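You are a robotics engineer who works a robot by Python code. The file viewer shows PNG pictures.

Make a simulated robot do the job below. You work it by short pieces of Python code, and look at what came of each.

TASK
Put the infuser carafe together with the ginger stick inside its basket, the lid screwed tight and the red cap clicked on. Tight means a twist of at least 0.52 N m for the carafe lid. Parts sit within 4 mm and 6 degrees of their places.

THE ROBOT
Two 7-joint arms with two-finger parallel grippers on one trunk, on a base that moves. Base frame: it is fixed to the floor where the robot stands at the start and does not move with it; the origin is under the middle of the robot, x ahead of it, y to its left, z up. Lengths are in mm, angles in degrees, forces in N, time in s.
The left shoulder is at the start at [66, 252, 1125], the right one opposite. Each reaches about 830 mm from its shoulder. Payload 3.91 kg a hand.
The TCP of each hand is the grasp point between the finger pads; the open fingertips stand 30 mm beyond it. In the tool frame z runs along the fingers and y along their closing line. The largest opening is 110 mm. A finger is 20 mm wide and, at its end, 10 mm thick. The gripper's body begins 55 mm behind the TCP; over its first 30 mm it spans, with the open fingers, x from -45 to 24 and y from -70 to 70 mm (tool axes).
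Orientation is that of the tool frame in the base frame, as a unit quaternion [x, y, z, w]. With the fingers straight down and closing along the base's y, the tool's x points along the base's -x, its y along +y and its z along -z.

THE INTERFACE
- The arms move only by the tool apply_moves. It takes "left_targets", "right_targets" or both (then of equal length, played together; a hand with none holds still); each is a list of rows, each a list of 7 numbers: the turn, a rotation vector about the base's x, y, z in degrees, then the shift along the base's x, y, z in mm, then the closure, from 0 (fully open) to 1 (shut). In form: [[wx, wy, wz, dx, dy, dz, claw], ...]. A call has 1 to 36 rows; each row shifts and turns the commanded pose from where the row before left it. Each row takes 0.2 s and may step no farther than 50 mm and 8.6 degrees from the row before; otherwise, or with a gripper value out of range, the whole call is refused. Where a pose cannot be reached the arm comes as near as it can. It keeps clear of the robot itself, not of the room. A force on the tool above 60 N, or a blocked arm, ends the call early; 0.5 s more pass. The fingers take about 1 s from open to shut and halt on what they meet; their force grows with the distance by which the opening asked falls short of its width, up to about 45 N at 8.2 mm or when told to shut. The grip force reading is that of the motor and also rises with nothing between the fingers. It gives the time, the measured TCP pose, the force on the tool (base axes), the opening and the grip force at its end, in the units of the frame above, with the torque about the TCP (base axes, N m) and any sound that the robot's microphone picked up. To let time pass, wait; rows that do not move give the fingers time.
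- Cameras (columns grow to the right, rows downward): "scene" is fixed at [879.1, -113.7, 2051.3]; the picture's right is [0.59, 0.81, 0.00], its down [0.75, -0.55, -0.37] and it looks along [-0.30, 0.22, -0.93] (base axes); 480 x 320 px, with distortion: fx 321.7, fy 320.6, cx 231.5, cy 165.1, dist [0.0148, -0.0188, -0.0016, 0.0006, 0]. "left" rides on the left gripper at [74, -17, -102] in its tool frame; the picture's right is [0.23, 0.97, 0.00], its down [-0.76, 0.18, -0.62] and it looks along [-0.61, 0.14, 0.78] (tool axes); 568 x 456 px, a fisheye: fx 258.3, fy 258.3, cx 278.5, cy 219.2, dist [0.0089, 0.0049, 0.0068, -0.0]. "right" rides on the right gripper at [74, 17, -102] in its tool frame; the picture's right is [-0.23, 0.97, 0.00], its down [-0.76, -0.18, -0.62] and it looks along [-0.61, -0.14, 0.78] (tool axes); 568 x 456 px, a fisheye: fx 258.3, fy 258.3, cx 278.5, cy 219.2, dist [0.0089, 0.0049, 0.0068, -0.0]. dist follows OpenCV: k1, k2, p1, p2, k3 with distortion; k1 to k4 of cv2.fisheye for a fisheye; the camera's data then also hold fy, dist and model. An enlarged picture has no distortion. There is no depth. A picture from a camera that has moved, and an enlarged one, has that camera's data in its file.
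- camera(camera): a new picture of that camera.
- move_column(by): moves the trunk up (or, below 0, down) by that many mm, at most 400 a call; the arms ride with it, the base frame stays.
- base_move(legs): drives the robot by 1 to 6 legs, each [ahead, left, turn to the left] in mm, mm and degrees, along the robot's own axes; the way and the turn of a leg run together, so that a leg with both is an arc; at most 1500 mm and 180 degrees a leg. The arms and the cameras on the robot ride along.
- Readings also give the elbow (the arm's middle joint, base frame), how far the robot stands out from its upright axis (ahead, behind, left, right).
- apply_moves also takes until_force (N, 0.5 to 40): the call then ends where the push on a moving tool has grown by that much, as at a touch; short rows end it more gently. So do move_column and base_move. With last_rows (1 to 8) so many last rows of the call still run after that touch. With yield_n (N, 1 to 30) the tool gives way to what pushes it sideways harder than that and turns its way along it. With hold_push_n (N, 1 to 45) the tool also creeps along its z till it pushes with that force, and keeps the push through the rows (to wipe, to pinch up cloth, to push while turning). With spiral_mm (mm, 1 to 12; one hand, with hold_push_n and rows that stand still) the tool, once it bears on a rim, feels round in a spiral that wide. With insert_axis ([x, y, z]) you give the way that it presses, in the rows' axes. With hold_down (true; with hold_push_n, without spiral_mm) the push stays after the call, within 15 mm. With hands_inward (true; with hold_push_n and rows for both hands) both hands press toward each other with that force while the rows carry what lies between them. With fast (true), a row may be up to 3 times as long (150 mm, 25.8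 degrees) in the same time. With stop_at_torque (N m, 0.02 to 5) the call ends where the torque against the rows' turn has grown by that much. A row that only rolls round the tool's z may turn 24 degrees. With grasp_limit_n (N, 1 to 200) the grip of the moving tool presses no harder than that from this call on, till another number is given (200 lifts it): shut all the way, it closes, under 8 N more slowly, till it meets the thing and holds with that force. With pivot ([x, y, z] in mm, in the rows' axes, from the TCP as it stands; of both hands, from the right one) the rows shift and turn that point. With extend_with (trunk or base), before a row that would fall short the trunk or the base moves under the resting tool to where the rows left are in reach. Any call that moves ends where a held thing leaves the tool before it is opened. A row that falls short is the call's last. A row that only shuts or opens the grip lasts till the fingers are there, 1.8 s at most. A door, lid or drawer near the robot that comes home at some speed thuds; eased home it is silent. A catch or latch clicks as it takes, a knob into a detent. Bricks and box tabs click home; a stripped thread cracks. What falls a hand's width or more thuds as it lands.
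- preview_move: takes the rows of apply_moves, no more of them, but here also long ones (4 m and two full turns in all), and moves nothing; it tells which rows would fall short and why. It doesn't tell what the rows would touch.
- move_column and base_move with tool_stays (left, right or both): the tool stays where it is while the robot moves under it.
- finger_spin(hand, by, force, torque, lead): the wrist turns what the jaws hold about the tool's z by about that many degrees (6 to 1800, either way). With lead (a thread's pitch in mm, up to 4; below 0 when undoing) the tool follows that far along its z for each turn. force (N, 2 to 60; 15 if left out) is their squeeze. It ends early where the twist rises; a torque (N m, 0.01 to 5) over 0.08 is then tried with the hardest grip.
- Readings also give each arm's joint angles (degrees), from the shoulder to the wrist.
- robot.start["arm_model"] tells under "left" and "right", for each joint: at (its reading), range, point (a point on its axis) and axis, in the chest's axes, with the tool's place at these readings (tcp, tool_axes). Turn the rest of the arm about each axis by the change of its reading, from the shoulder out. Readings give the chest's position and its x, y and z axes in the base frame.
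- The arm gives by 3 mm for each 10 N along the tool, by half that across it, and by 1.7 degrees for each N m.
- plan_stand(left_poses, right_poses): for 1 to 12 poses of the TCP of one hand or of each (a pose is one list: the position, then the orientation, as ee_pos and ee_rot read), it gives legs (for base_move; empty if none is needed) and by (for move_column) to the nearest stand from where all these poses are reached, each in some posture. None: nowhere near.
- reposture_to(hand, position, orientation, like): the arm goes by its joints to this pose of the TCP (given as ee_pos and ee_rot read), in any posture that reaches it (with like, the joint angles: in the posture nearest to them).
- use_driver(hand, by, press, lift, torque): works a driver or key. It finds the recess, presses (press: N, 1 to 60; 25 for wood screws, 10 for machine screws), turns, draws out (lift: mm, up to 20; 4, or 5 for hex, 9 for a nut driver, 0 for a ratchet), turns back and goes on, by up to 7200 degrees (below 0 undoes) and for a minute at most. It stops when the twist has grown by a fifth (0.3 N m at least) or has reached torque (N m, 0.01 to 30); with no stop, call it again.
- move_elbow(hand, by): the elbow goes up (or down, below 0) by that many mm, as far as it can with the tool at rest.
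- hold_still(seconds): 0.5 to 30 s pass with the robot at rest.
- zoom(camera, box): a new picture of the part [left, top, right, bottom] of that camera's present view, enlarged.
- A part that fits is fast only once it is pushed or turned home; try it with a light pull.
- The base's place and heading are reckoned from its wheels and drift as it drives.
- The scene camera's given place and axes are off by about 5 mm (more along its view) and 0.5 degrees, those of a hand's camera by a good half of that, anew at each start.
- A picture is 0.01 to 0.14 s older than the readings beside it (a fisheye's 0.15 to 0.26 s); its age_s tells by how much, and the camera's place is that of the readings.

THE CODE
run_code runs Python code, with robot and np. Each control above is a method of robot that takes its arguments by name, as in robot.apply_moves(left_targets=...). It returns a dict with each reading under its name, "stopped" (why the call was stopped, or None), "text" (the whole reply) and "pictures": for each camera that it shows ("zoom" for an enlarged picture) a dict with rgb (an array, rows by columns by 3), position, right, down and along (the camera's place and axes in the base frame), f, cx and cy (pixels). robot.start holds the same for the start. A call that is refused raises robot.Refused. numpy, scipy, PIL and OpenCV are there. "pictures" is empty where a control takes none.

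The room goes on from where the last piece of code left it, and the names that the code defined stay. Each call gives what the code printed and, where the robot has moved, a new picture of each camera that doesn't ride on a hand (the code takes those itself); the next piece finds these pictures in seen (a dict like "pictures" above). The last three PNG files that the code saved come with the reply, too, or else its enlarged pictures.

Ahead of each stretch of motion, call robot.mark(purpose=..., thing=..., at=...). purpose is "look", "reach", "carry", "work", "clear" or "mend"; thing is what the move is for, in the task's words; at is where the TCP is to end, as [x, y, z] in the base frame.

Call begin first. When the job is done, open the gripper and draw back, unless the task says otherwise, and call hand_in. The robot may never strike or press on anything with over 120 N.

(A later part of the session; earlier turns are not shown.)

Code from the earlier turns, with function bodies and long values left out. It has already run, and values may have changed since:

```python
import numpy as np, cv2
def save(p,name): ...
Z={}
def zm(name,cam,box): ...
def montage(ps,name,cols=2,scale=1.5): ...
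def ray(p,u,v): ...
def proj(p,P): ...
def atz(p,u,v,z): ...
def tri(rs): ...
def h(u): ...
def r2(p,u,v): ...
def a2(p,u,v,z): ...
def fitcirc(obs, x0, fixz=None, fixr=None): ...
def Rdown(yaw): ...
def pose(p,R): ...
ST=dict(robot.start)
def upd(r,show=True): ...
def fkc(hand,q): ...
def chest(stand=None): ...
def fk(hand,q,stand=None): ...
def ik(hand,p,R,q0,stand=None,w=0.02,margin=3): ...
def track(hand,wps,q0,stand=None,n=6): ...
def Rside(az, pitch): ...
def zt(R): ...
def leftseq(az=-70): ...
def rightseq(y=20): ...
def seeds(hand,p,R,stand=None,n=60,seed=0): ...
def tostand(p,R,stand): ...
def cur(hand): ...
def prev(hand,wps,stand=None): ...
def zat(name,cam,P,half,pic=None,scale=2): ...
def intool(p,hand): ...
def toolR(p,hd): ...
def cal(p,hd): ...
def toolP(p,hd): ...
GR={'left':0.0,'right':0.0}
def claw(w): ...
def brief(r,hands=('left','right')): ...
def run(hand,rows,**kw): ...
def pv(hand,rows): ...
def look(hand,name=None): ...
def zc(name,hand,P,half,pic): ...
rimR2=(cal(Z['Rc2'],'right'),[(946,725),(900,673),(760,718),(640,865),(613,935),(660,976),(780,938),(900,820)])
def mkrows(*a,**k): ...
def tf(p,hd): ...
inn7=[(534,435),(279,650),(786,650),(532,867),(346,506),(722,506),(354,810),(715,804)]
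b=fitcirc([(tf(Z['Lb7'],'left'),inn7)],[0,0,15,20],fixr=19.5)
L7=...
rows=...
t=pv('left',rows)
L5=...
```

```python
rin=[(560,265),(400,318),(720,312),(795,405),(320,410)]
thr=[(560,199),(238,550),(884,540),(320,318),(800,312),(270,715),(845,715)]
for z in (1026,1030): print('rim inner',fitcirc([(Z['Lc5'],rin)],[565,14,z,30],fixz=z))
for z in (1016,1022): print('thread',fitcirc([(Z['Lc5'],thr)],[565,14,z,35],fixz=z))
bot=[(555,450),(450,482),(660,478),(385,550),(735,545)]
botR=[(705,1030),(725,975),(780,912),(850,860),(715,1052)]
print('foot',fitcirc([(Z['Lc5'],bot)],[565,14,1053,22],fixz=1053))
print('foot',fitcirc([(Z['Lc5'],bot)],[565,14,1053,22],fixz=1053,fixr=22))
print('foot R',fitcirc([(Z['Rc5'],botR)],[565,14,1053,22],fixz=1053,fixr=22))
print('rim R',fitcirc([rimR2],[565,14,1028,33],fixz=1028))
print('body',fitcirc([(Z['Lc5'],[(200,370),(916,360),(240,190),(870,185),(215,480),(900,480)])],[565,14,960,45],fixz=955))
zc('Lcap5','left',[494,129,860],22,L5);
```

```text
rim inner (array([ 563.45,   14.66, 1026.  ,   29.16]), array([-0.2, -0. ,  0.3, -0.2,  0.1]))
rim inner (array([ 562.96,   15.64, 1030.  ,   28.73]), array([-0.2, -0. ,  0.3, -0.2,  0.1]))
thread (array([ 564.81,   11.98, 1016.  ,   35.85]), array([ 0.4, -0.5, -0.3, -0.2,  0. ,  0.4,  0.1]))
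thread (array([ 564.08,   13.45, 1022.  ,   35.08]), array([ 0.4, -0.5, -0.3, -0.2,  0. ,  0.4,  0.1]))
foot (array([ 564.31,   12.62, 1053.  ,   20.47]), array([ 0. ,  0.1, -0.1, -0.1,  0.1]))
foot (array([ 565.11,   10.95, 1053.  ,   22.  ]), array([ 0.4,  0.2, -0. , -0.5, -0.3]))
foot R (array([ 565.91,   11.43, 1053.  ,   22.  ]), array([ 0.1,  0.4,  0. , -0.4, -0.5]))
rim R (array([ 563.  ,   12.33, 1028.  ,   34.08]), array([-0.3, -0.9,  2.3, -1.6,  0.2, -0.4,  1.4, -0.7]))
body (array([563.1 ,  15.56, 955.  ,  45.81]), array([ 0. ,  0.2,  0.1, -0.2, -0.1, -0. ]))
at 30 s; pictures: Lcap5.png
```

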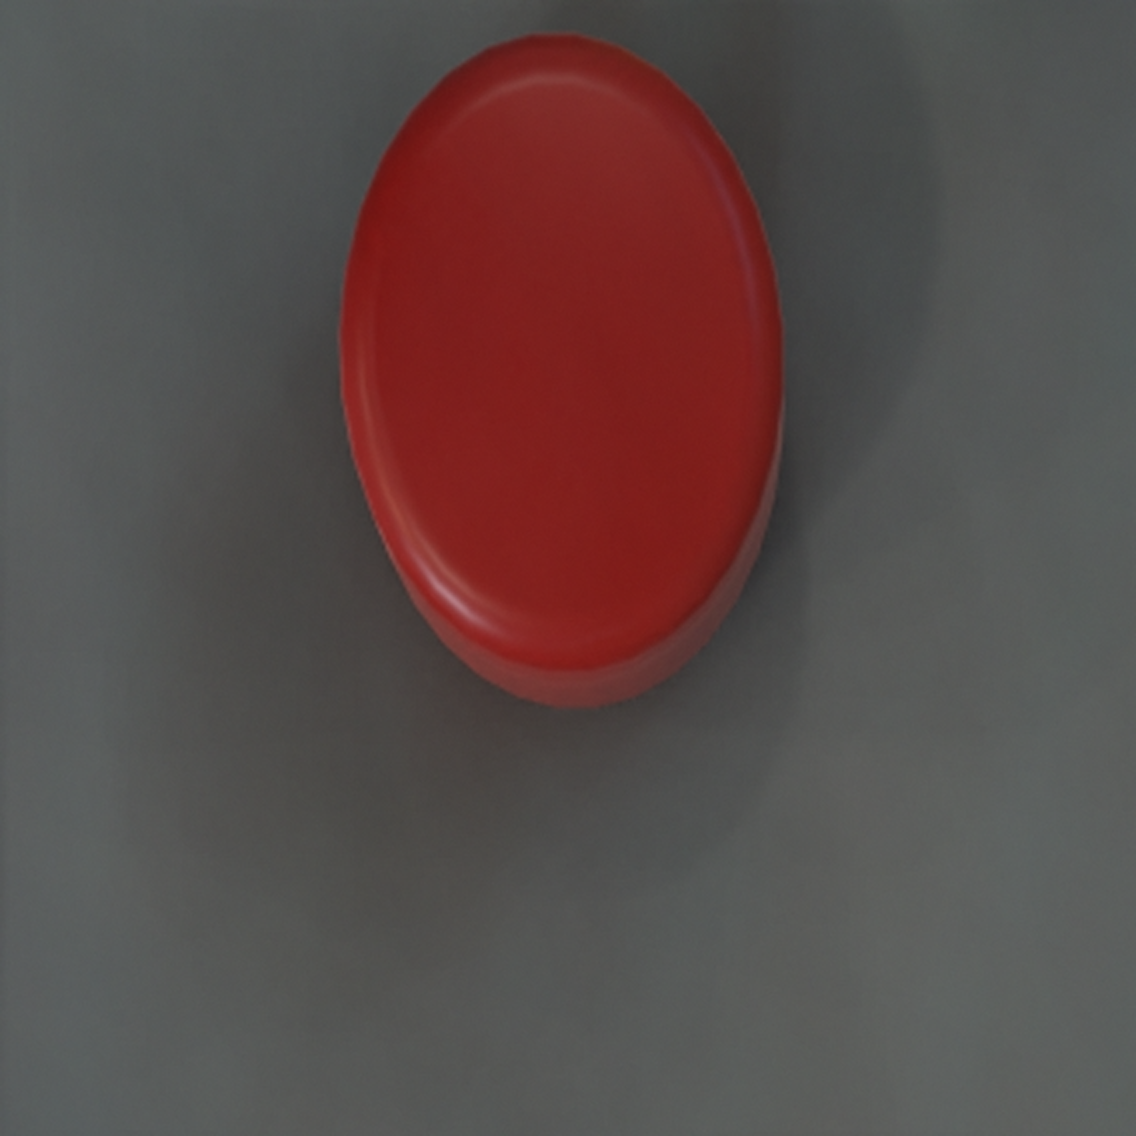

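```python
rows=mkrows('left',[([563.6,15.2,1085],Rdown(-78),1)],step=20)
robot.mark(purpose='carry',thing='infuser basket',at=[563.6,15.2,1062])
run('left',rows)
L8=look('left'); zc('Lc8','left',[563.5,15,1035],70,L8)
R8=look('right'); zc('Rc8','right',[563.5,15,1035],30,R8);
Z['Rc8b']=cal(zm('Rc8b','right',[500,70,556,126]),'right');montage([Z['Rc8b']],'Rc8b.png',1,2)
```

```text
time_s: 32.3
left_ee_pos: [563.6, 15.5, 1085.6]
left_ee_rot: [0.629, 0.778, -0.001, 0.002]
left_force: [-0.6, -0.4, 0.1]
left_torque: [-0.03, -0.03, -0.01]
left_grip_width: 44.6
left_finger_force: 44.5
left_joint angles: [110.8, -8.2, -91.9, 79.2, 98.0, -88.4, 17.6]
left_elbow: [560.9, 322.5, 1281.5]
left joints allow a turn about the tool's z of: [190.0, -160.0]
chest position: [199.8, 200.7, 1240.6]
tool by camera [ 562.32   14.4  1086.69]
tool by camera [ 528.47 -272.79 1165.27]
at 32 s; pictures: scene, Lc8.png, Rc8.png, Rc8b.png
```

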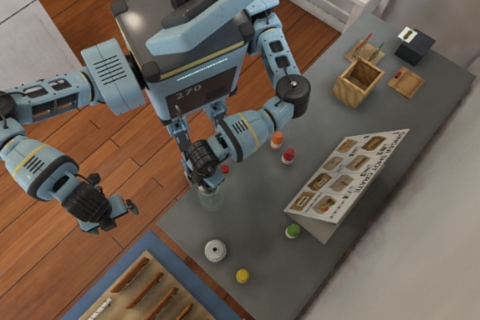

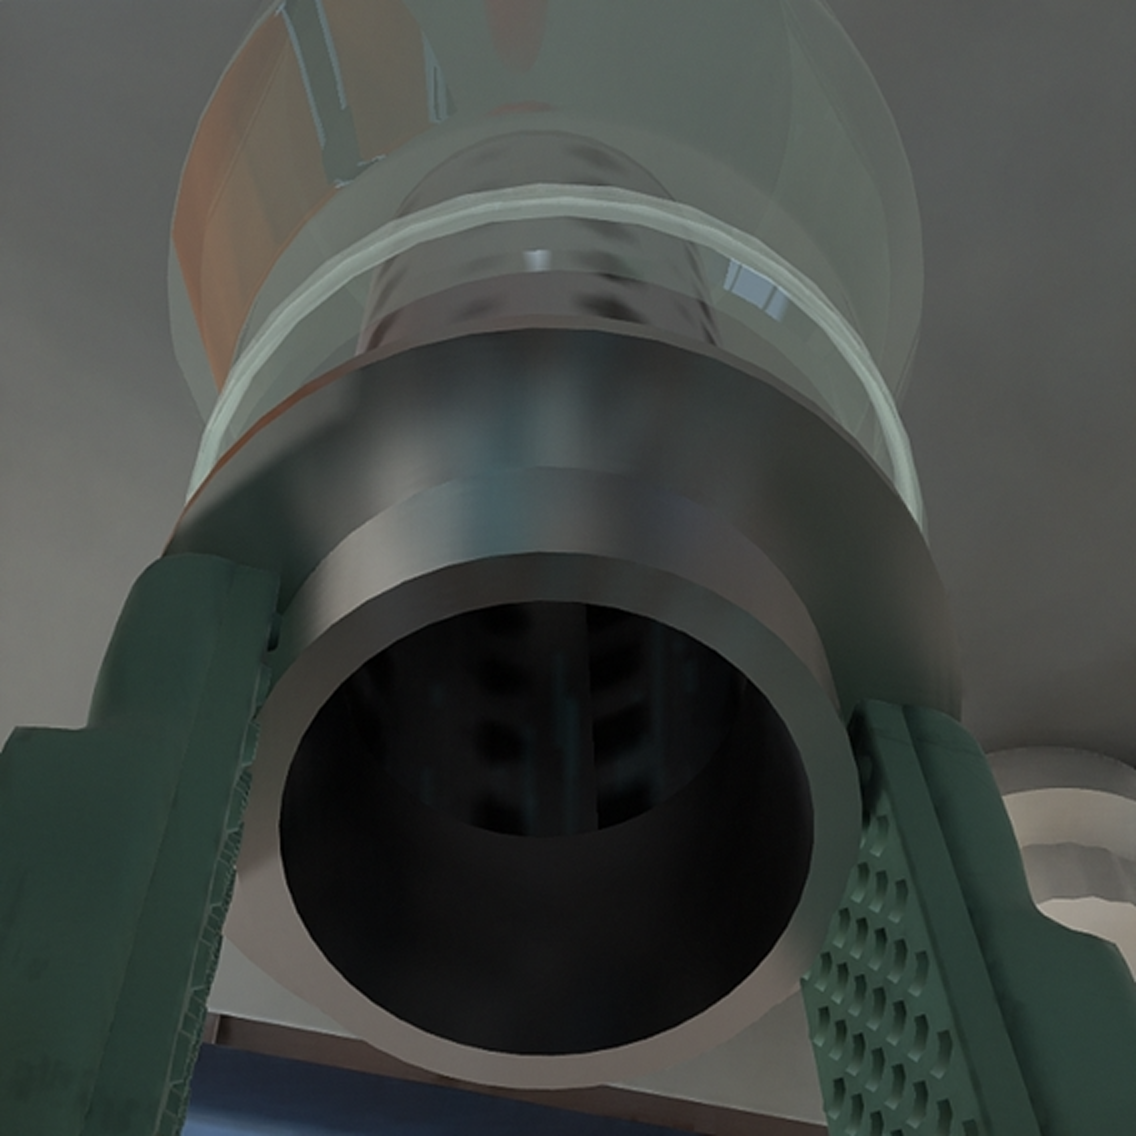

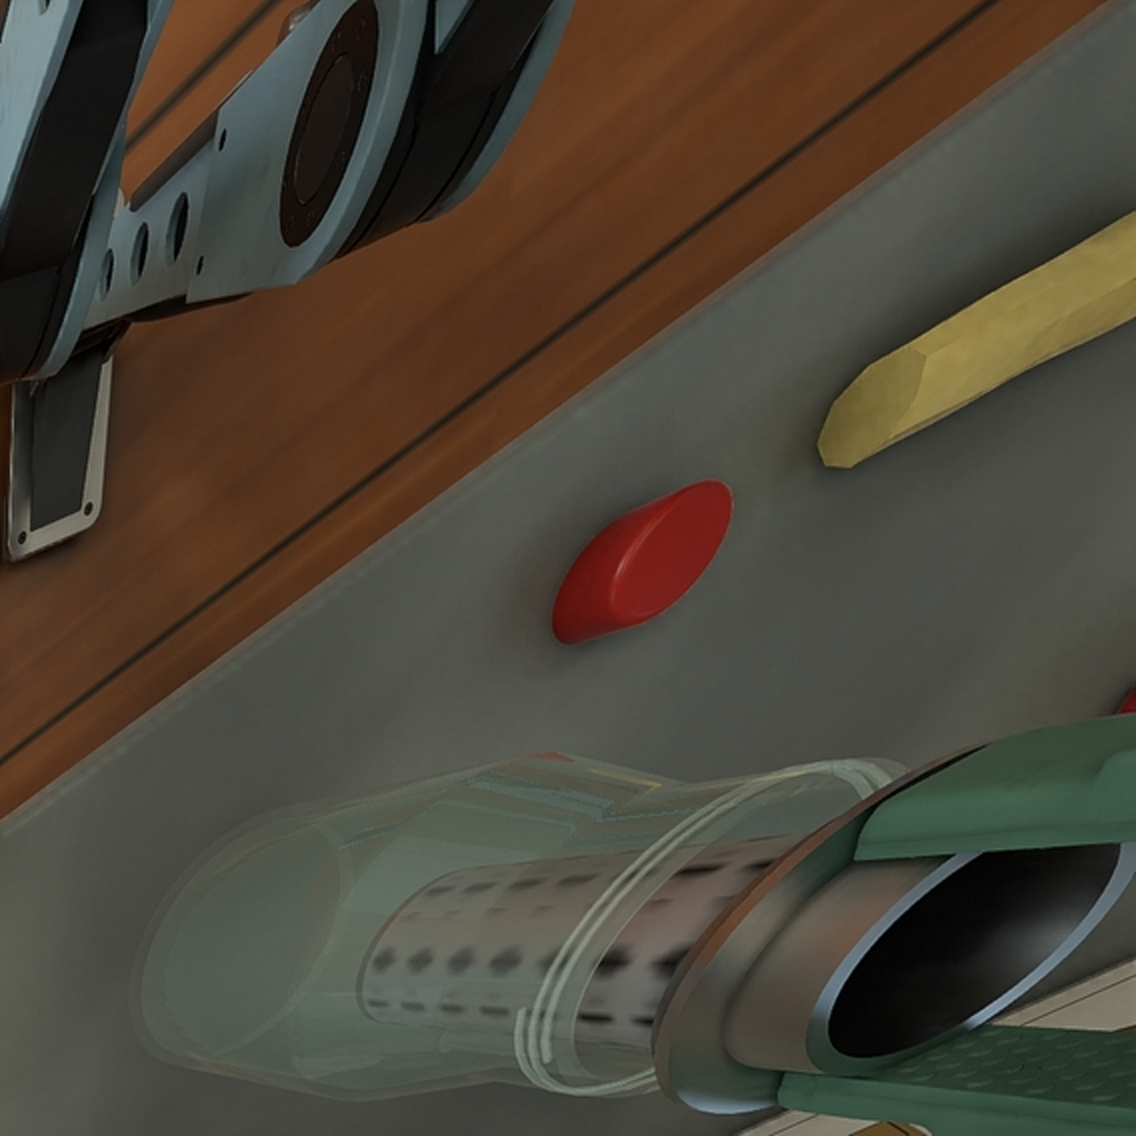

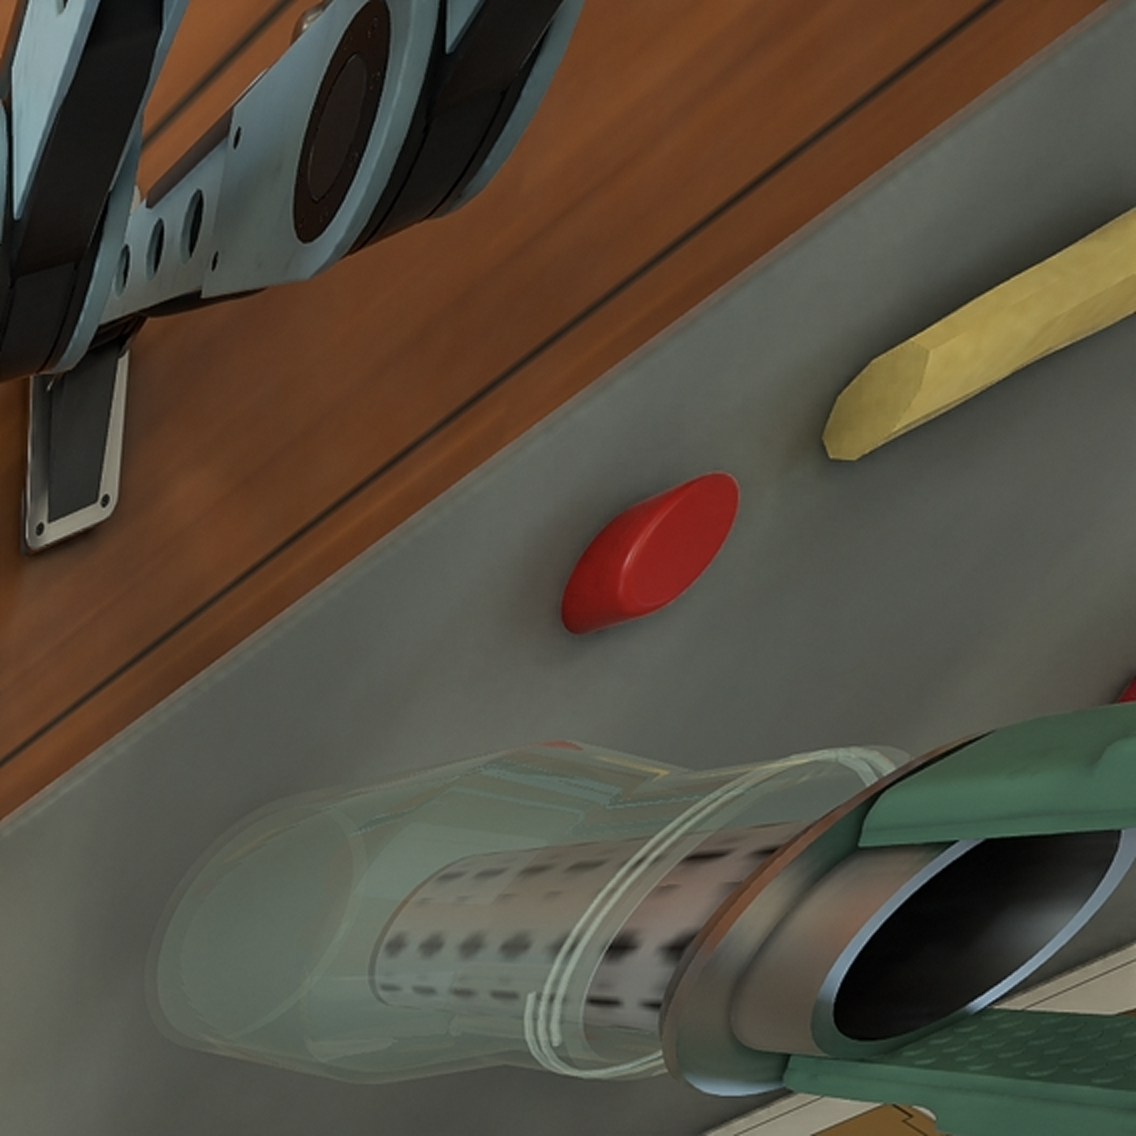

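```python
thr8=[(545,184),(400,214),(700,214),(280,300),(820,303),(205,430),(905,435)]
rin8=[(545,271),(420,296),(680,296)]
for z in (1020,1023,1026): print('thread',fitcirc([(Z['Lc8'],thr8)],[563,14,z,35],fixz=z))
print('both',fitcirc([(Z['Lc8'],thr8),(Z['Lc5'],thr)],[563,14,1022,35])[0])
for z in (1026,1028,1030): print('rim',fitcirc([(Z['Lc8'],rin8)],[563,14,z,29],fixz=z,fixr=29)[0])
print('flange',fitcirc([(Z['Lc8'],[(550,328),(350,375),(760,378),(220,478),(900,497),(962,680)])],[563,14,1055,33],fixr=33))
print('collar R',fitcirc([(Z['Rc8b'],[(834,1010),(870,1042),(960,1005),(1060,925),(1119,842),(880,920)])],[563,14,1071,19.5],fixz=1071.5))
```

```text
thread (array([ 563.97,   12.83, 1020.  ,   34.42]), array([ 0.1,  0.2, -0. ,  0.1, -0.4, -0.2,  0.3]))
thread (array([ 563.33,   14.06, 1023.  ,   33.8 ]), array([ 0.1,  0.2, -0. ,  0.1, -0.4, -0.2,  0.3]))
thread (array([ 562.69,   15.28, 1026.  ,   33.19]), array([ 0.1,  0.2, -0. ,  0.1, -0.4, -0.2,  0.3]))
both [ 563.47   14.29 1026.23   34.35]
rim [ 563.54   12.93 1026.     29.  ]
rim [ 563.27   13.43 1028.     29.  ]
rim [ 562.99   13.94 1030.     29.  ]
flange (array([ 563.19,   13.32, 1054.45,   33.  ]), array([ 0.,  0., -0., -0.,  0.,  0.]))
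collar R (array([ 563.64,   12.03, 1071.5 ,   19.75]), array([-0.6,  0.7, -0.1, -0.5,  0.3,  0.2]))
at 32 s; pictures: none, as the robot has not moved
```

```python
robot.mark(purpose='carry',thing='infuser basket',at=[563.6,15.2,1062])
r=run('left',[[0,0,0,0,0,-d,1.0] for d in [5,5,5,3]+[1.5]*10],until_force=3)
L9=look('left'); zc('Lc9','left',[563.5,15,1025],75,L9)
R9=look('right'); zc('Rc9','right',[563.5,15,1035],30,R9);
```

```text
time_s: 34.3
left_ee_pos: [565.2, 14.7, 1063.8]
left_ee_rot: [0.629, 0.778, -0.001, 0.0]
left_force: [-0.3, -0.6, -0.6]
left_torque: [0.01, 0.05, 0.01]
left_grip_width: 44.6
left_finger_force: 45.0
left_joint angles: [108.7, -8.2, -93.3, 79.4, 96.2, -87.0, 17.7]
left_elbow: [565.7, 323.1, 1262.1]
left joints allow a turn about the tool's z of: [190.0, -160.0]
chest position: [199.7, 200.7, 1240.6]
stopped in row 8 (left hand): the force on the tool changed by as much as was asked; the commanded pose now lies on the row's line, as far along as the tool got
tool by camera [ 562.91   15.38 1063.71]
tool by camera [ 528.42 -272.9  1165.04]
at 34 s; pictures: scene, Lc9.png, Rc9.png
```

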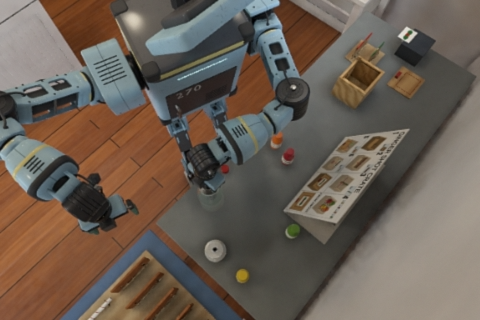

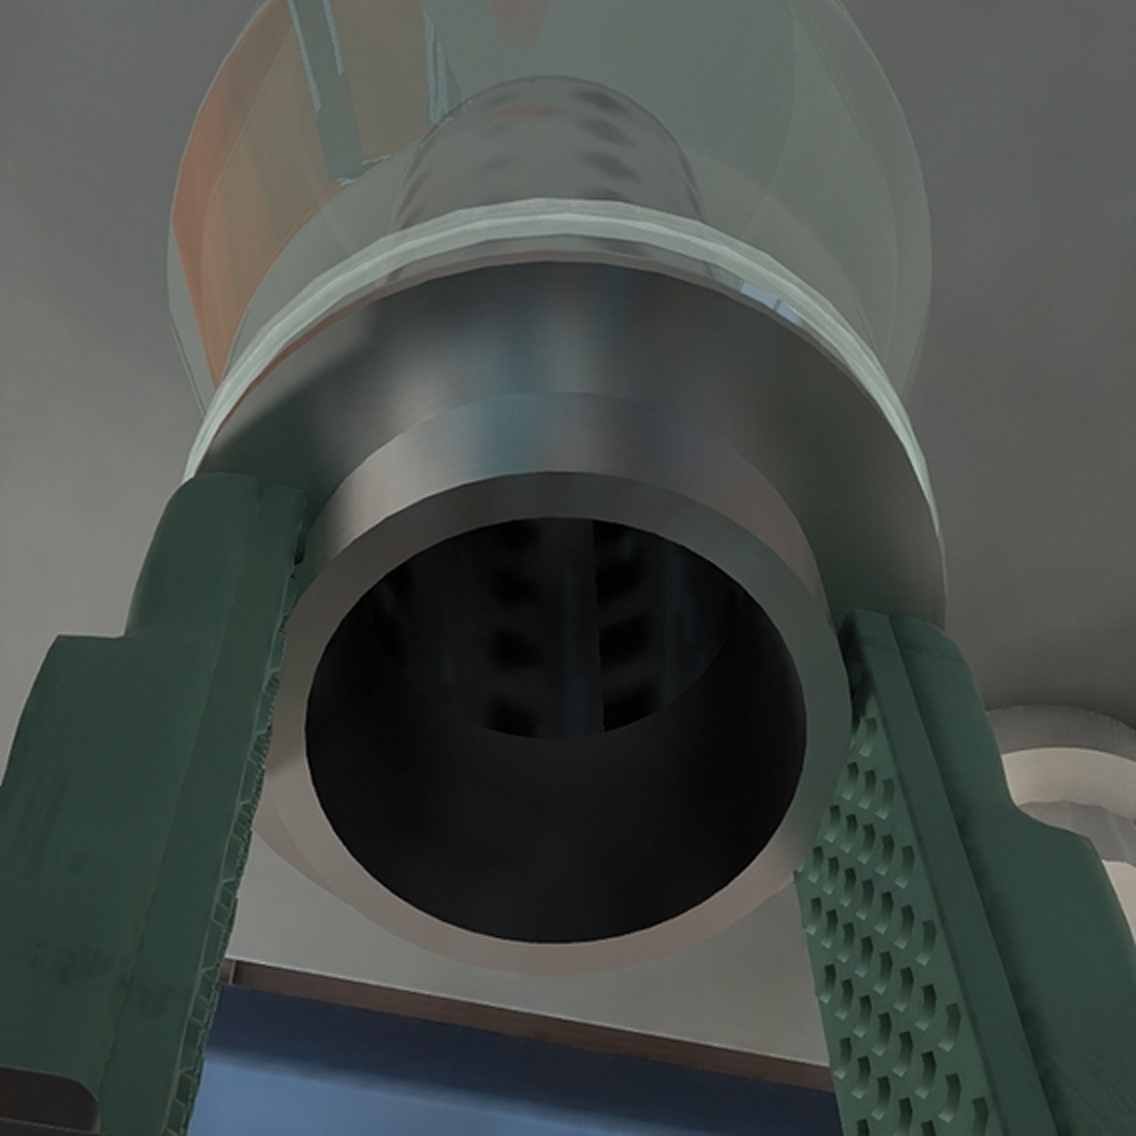

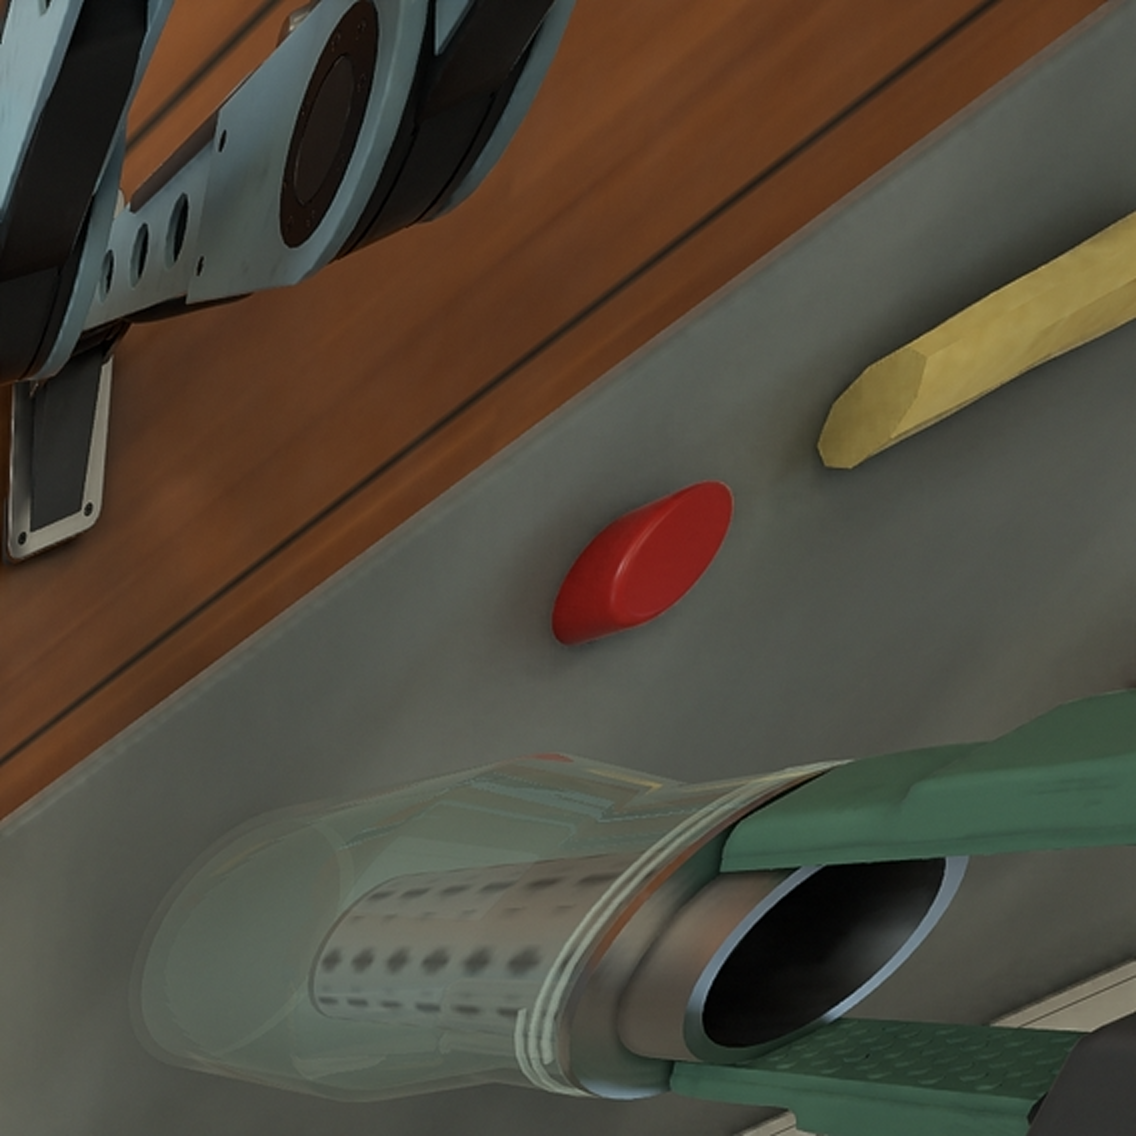

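```python
Lg=cal(Z['Lg'],'left')
eB=a2(Lg,1020,693,854);eA=a2(Z['Rc9'],872,410,854);eA2=a2(Lg,648,635,854);print(eA,eA2,eB,np.linalg.norm(eB-eA2))
print('scene',a2(Z['ginger'],471,290,854),a2(Z['ginger'],629,168,854))
ax=(eB-eA2)/np.linalg.norm(eB-eA2);gaz=np.degrees(np.arctan2(ax[1],ax[0]));print('axis az',gaz)
Rg=Rside(gaz-180,100)
gp=eA2+ax*9
tcp=gp-Rg.apply([0,0,22]);print(tcp,Rg.as_matrix())
GR['left']=claw(62)
rows=[[0,0,0,0,0,0,claw(62)]]+mkrows('left',[([563.6,16,1105],Rdown(-78),claw(62)),([520,150,1100],Rdown(gaz-180),claw(62)),(tcp+[0,0,150],Rg,claw(56)),(tcp+[0,0,60],Rg,claw(56))],step=32,blend=0.45)
t=pv('left',rows)
if 'short' not in t:
    robot.mark(purpose='clear',thing='infuser basket',at=[563.6,16,1064])
    run('left',rows[:1])
    robot.mark(purpose='reach',thing='ginger stick',at=[float(x) for x in tcp])
    run('left',rows[1:])
    L10=look('left','l.png'); zc('Lg10','left',(eA2+eB)/2,70,L10)
    R10=look('right'); zc('Rc10','right',[563.5,15,1035],30,R10);
```

```text
[482.69 182.4  854.  ] [481.25 182.82 854.  ] [475.22 254.62 854.  ] 72.0464393404102
scene [482.21 189.79 854.  ] [477.67 259.87 854.  ]
axis az 94.7938437447436
[480.81 187.98 875.67] [[-0.08  1.   -0.01]
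 [ 0.98  0.08  0.17]
 [ 0.17 -0.   -0.98]]
preview: every row is in reach
time_s: 34.9
left_ee_pos: [565.2, 14.7, 1063.8]
left_ee_rot: [0.629, 0.778, -0.001, 0.0]
left_force: [-0.1, 0.4, 0.6]
left_mean force: [-0.02, -0.03, 0.05]
left_torque: [0.04, 0.04, -0.02]
left_grip_width: 61.7
left_finger_force: 0.1
left_joint angles: [108.7, -8.2, -93.3, 79.4, 96.2, -87.0, 17.7]
left_elbow: [565.7, 323.1, 1262.1]
left joints allow a turn about the tool's z of: [190.0, -160.0]
chest position: [199.7, 200.7, 1240.6]
time_s: 37.9
left_ee_pos: [479.1, 190.4, 935.1]
left_ee_rot: [0.674, 0.734, 0.059, -0.064]
left_force: [0.2, 0.2, 0.2]
left_torque: [-0.01, -0.03, 0.01]
left_grip_width: 55.8
left_finger_force: 0.0
left_joint angles: [99.3, 11.0, -107.5, 117.2, 83.2, -84.2, 30.5]
left_elbow: [586.3, 433.9, 1201.5]
left joints allow a turn about the tool's z of: [200.0, -140.0]
chest position: [200.0, 200.6, 1240.3]
tool by camera [477.07 188.28 936.64]
tool by camera [ 528.47 -272.88 1165.28]
at 38 s; pictures: scene, l.png, Lg10.png, Rc10.png
```

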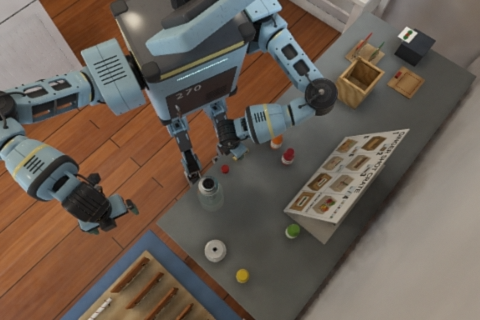

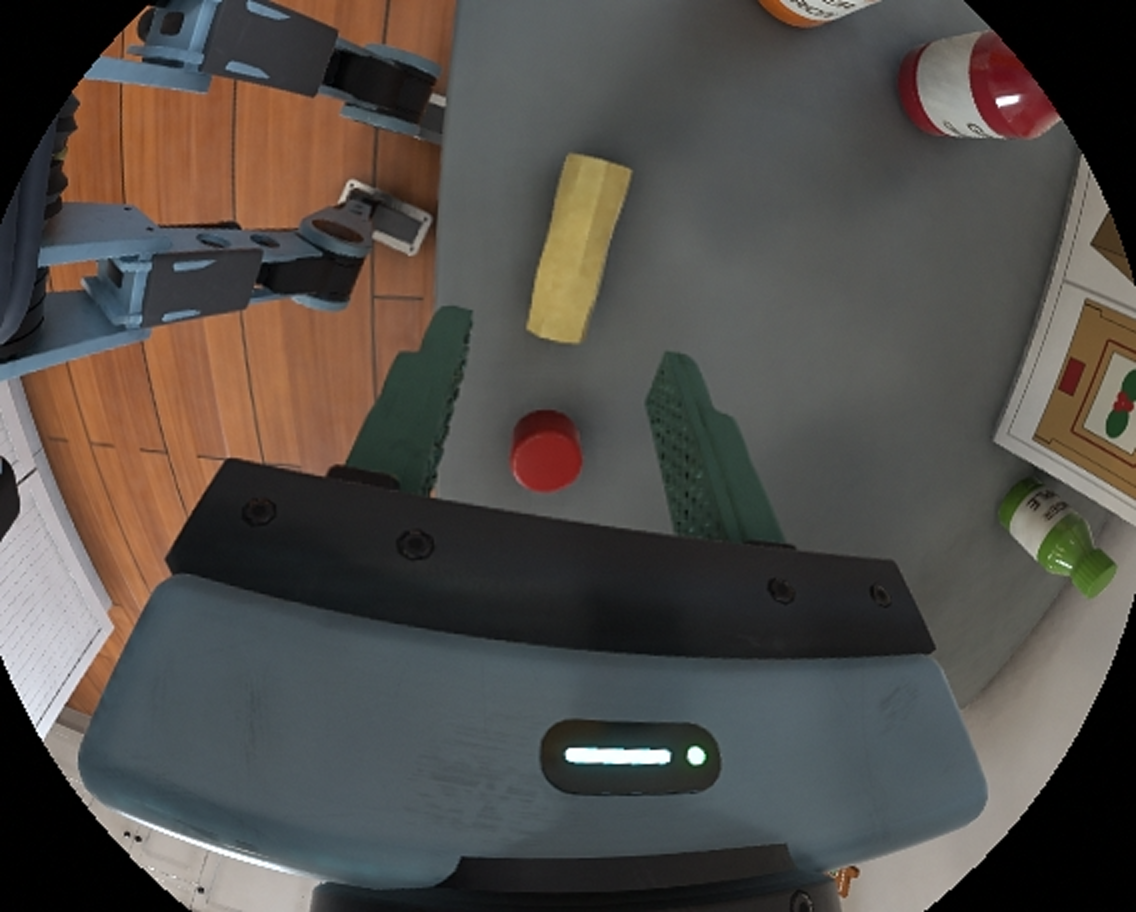

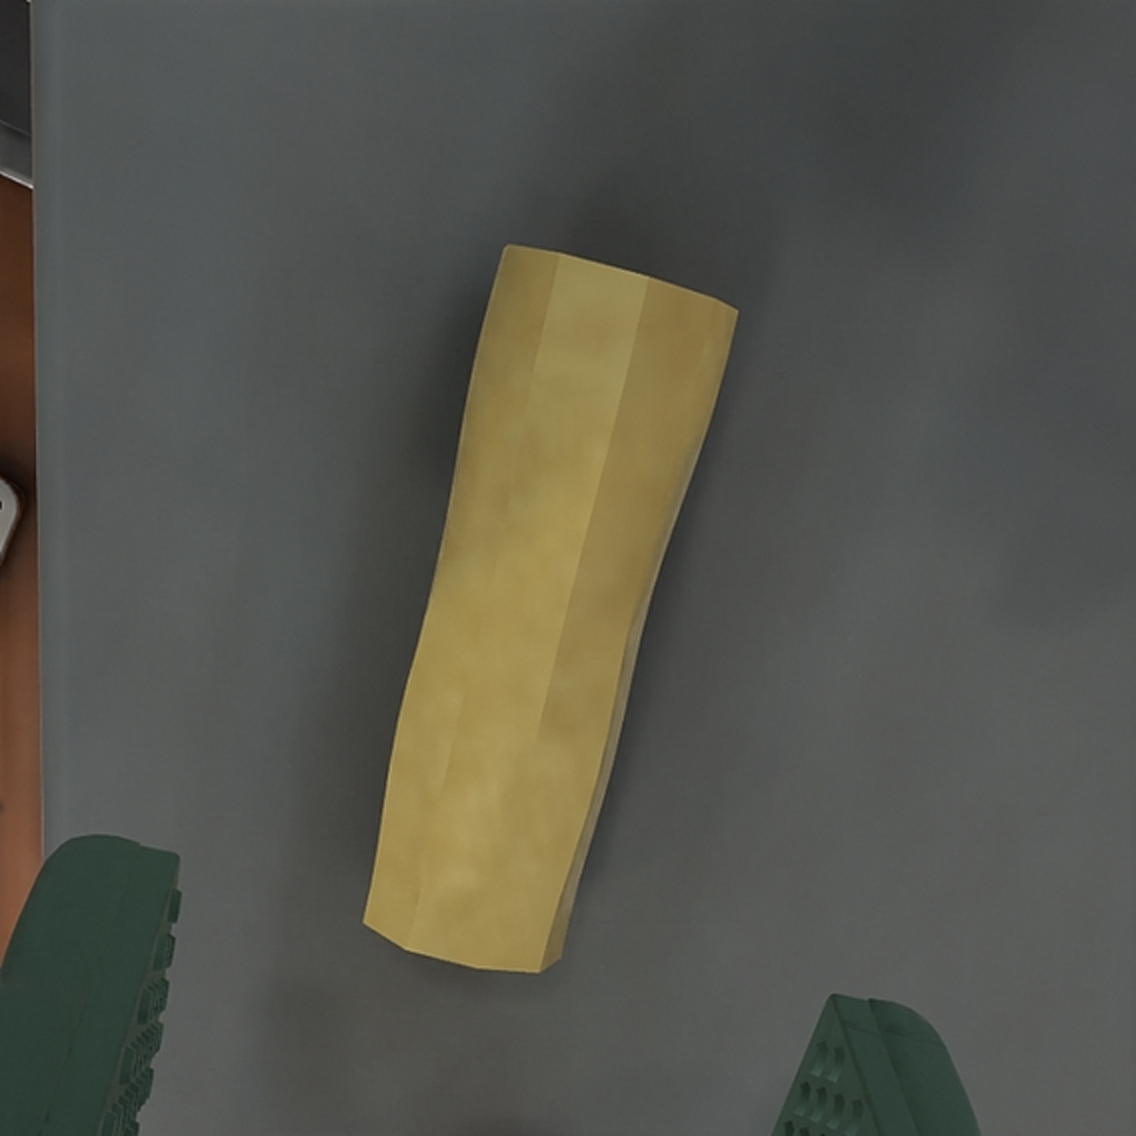

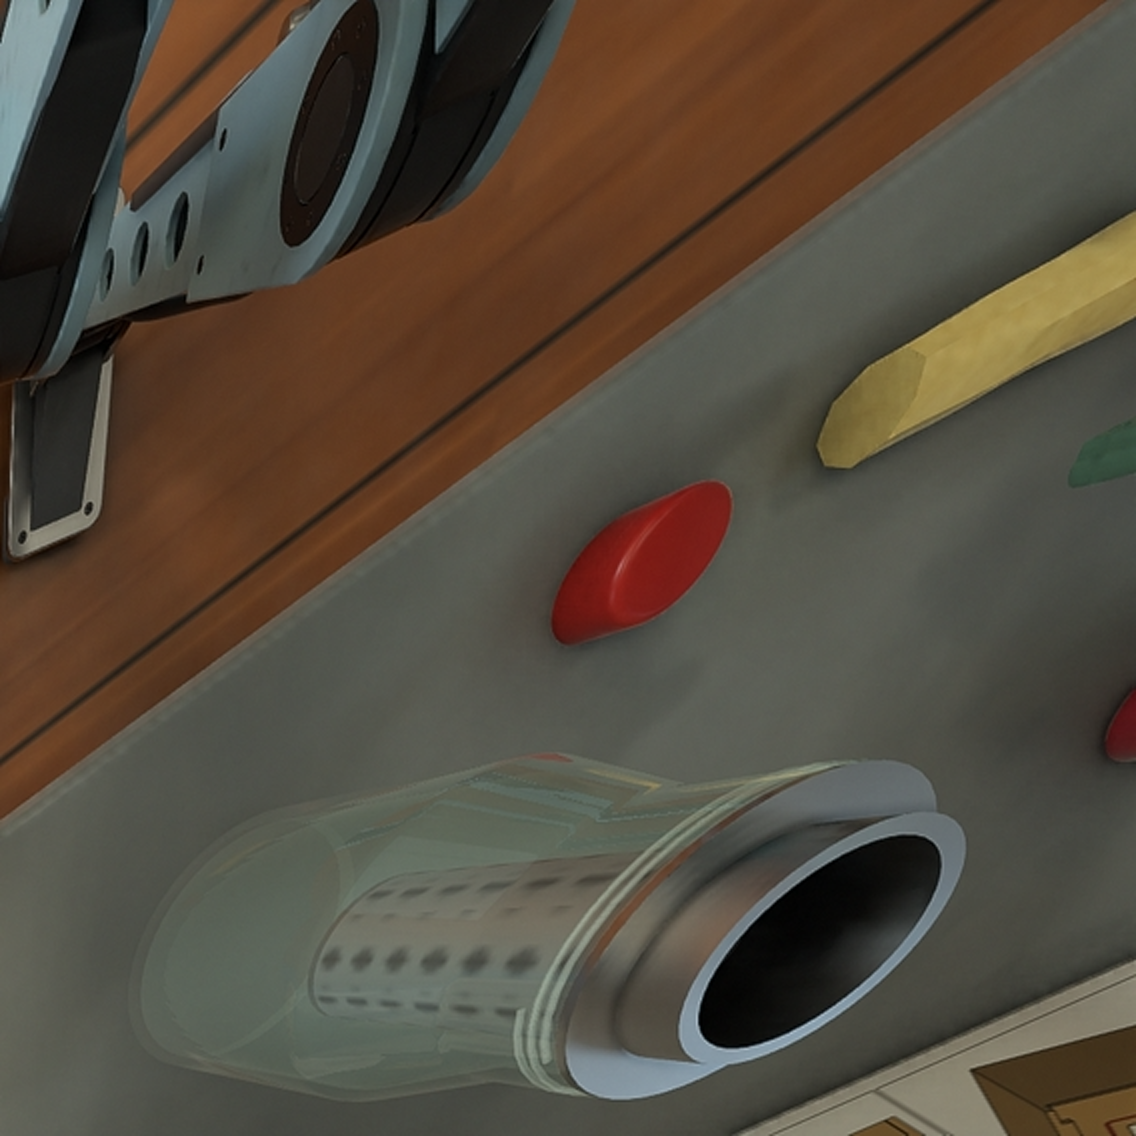

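```python
g=Z['Lg10']
A1,A2,B1,B2=[a2(g,u,v,854) for u,v in [(363,921),(562,958),(506,245),(739,311)]]
print((A1+A2)/2,(B1+B2)/2,np.linalg.norm(A1-A2),np.linalg.norm(B1-B2))
print('end centre',tri([r2(g,462,940),r2(Z['Rc10'],872,410)]))
print('cap top',tri([r2(L10,547,462),r2(Z['Rc10'],672,552),r2(Z['Lcap5'],561,358)]))
zc('Lcap10','left',[494,129,855],26,L10)
print('cap from above',fitcirc([(Z['Lcap5'],[(555,33),(340,340),(783,350),(570,668),(410,110),(705,112)])],[494,129,860,15],fixz=859))
print('basket R',fitcirc([(Z['Rc10'],[(699,1020),(730,1047),(820,1013),(905,935),(941,860),(910,834),(810,873),(730,953)])],[563,14,1049,19.5],fixz=1049))
```

```text
[479.2  184.85 854.  ] [474.03 253.37 854.  ] 23.85949913352258 24.030772079837018
end centre (array([481.16, 184.31, 852.24]), [1.8, 1.8])
cap top (array([493.1 , 130.24, 859.08]), [1.4, 1.7, 0.7])
cap from above (array([492.86, 129.56, 859.  ,  15.84]), array([-0.1,  0. ,  0. , -0. ,  0. ,  0. ]))
basket R (array([ 563.79,   10.81, 1049.  ,   19.33]), array([ 0.2,  0.2,  0. , -0.4,  0.2,  0.1,  0.3, -0.6]))
at 38 s; pictures: Lcap10.png
```

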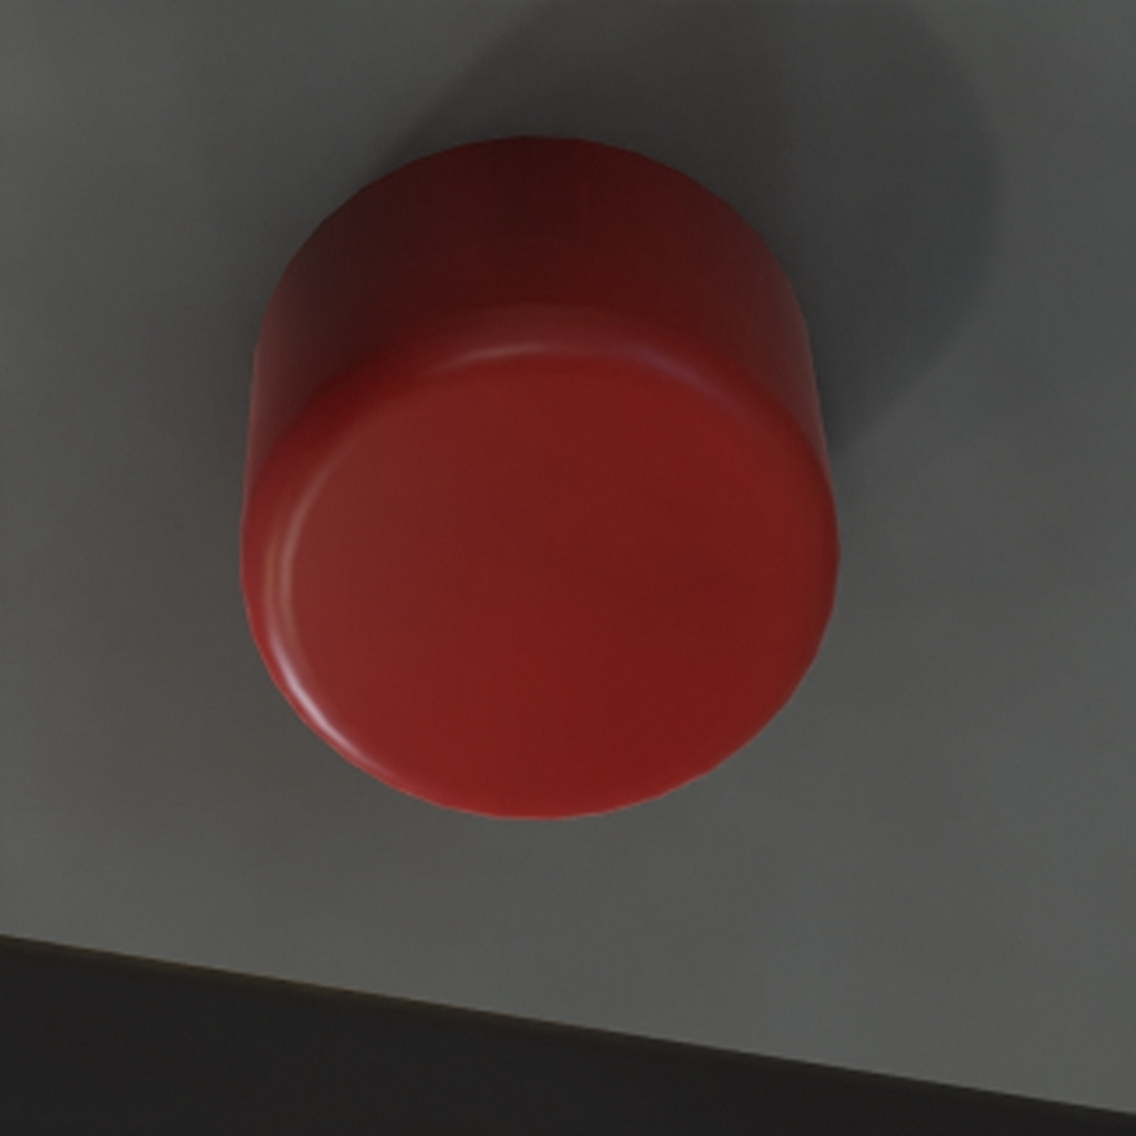

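```python
robot.mark(purpose='reach',thing='ginger stick',at=[480,192,876])
p,R=cur('left')
rows=mkrows('left',[(p+[1.5,2.7,-59.5],R,claw(50))],step=18)+[[0,0,0,0,0,0,1.0]]
run('left',rows,grasp_limit_n=35)
L11=look('left','l.png'); zc('Lg11','left',[476,219,854],95,L11)
C=np.array([563.6,14.5,0])
for az in (-45,-60):
    print(az)
    track('left',[('up',[480,192,960],Rg),('mid',[520,120,1100],Rside((az-85)/2,55)),('over',C+[0,0,1135]-22*zt(Rside(az,10)),Rside(az,10)),('in',C+[0,0,1064]-22*zt(Rside(az,10)),Rside(az,10)),('hold',C+[0,0,938]-18*zt(Rside(az,20)),Rside(az,20))],ST['left_joint angles'],n=4)
```

```text
time_s: 40.6
left_ee_pos: [482.7, 191.2, 876.0]
left_ee_rot: [0.674, 0.734, 0.059, -0.064]
left_force: [0.3, -0.1, 0.1]
left_torque: [0.04, -0.01, 0.03]
left_grip_width: 22.6
left_finger_force: 30.6
left_joint angles: [94.3, 9.9, -113.3, 112.3, 76.6, -79.7, 29.2]
left_elbow: [581.5, 431.1, 1172.7]
left joints allow a turn about the tool's z of: [200.0, -160.0]
chest position: [199.5, 200.1, 1239.7]
tool by camera [479.8  190.87 878.1 ]
-45
   up [ 102.   12. -105.  119.   87.  -85.   30.] err 0.0 elbow [ 589.  439. 1222.]
   mid [105.  24. -87. 132.  65. -71.  56.] err 0.0 elbow [ 584.  507. 1245.]
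   over [ 90.   9. -93. 128.  -3. -83.  85.] err 0.0 elbow [ 579.  424. 1158.]
   in [  84.   10. -101.  124.  -14.  -80.   89.] err 0.0 elbow [ 568.  430. 1118.]
   hold [  76.    9. -108.  112.  -16.  -71.   93.] err 0.0 elbow [ 547.  429. 1073.]
-60
   up [ 102.   12. -105.  119.   87.  -85.   30.] err 0.0 elbow [ 589.  439. 1222.]
   mid [104.  26. -87. 131.  69. -66.  45.] err 0.0 elbow [ 582.  517. 1241.]
   over [ 80.  18. -82. 129.   2. -60.  68.] err 0.0 elbow [ 562.  479. 1108.]
   in [ 71.  20. -87. 125. -10. -53.  69.] err 0.0 elbow [ 538.  491. 1062.]
   hold [ 64.  19. -93. 113. -12. -47.  70.] err 0.0 elbow [ 514.  488. 1028.]
at 41 s; pictures: scene, l.png, Lg11.png
```

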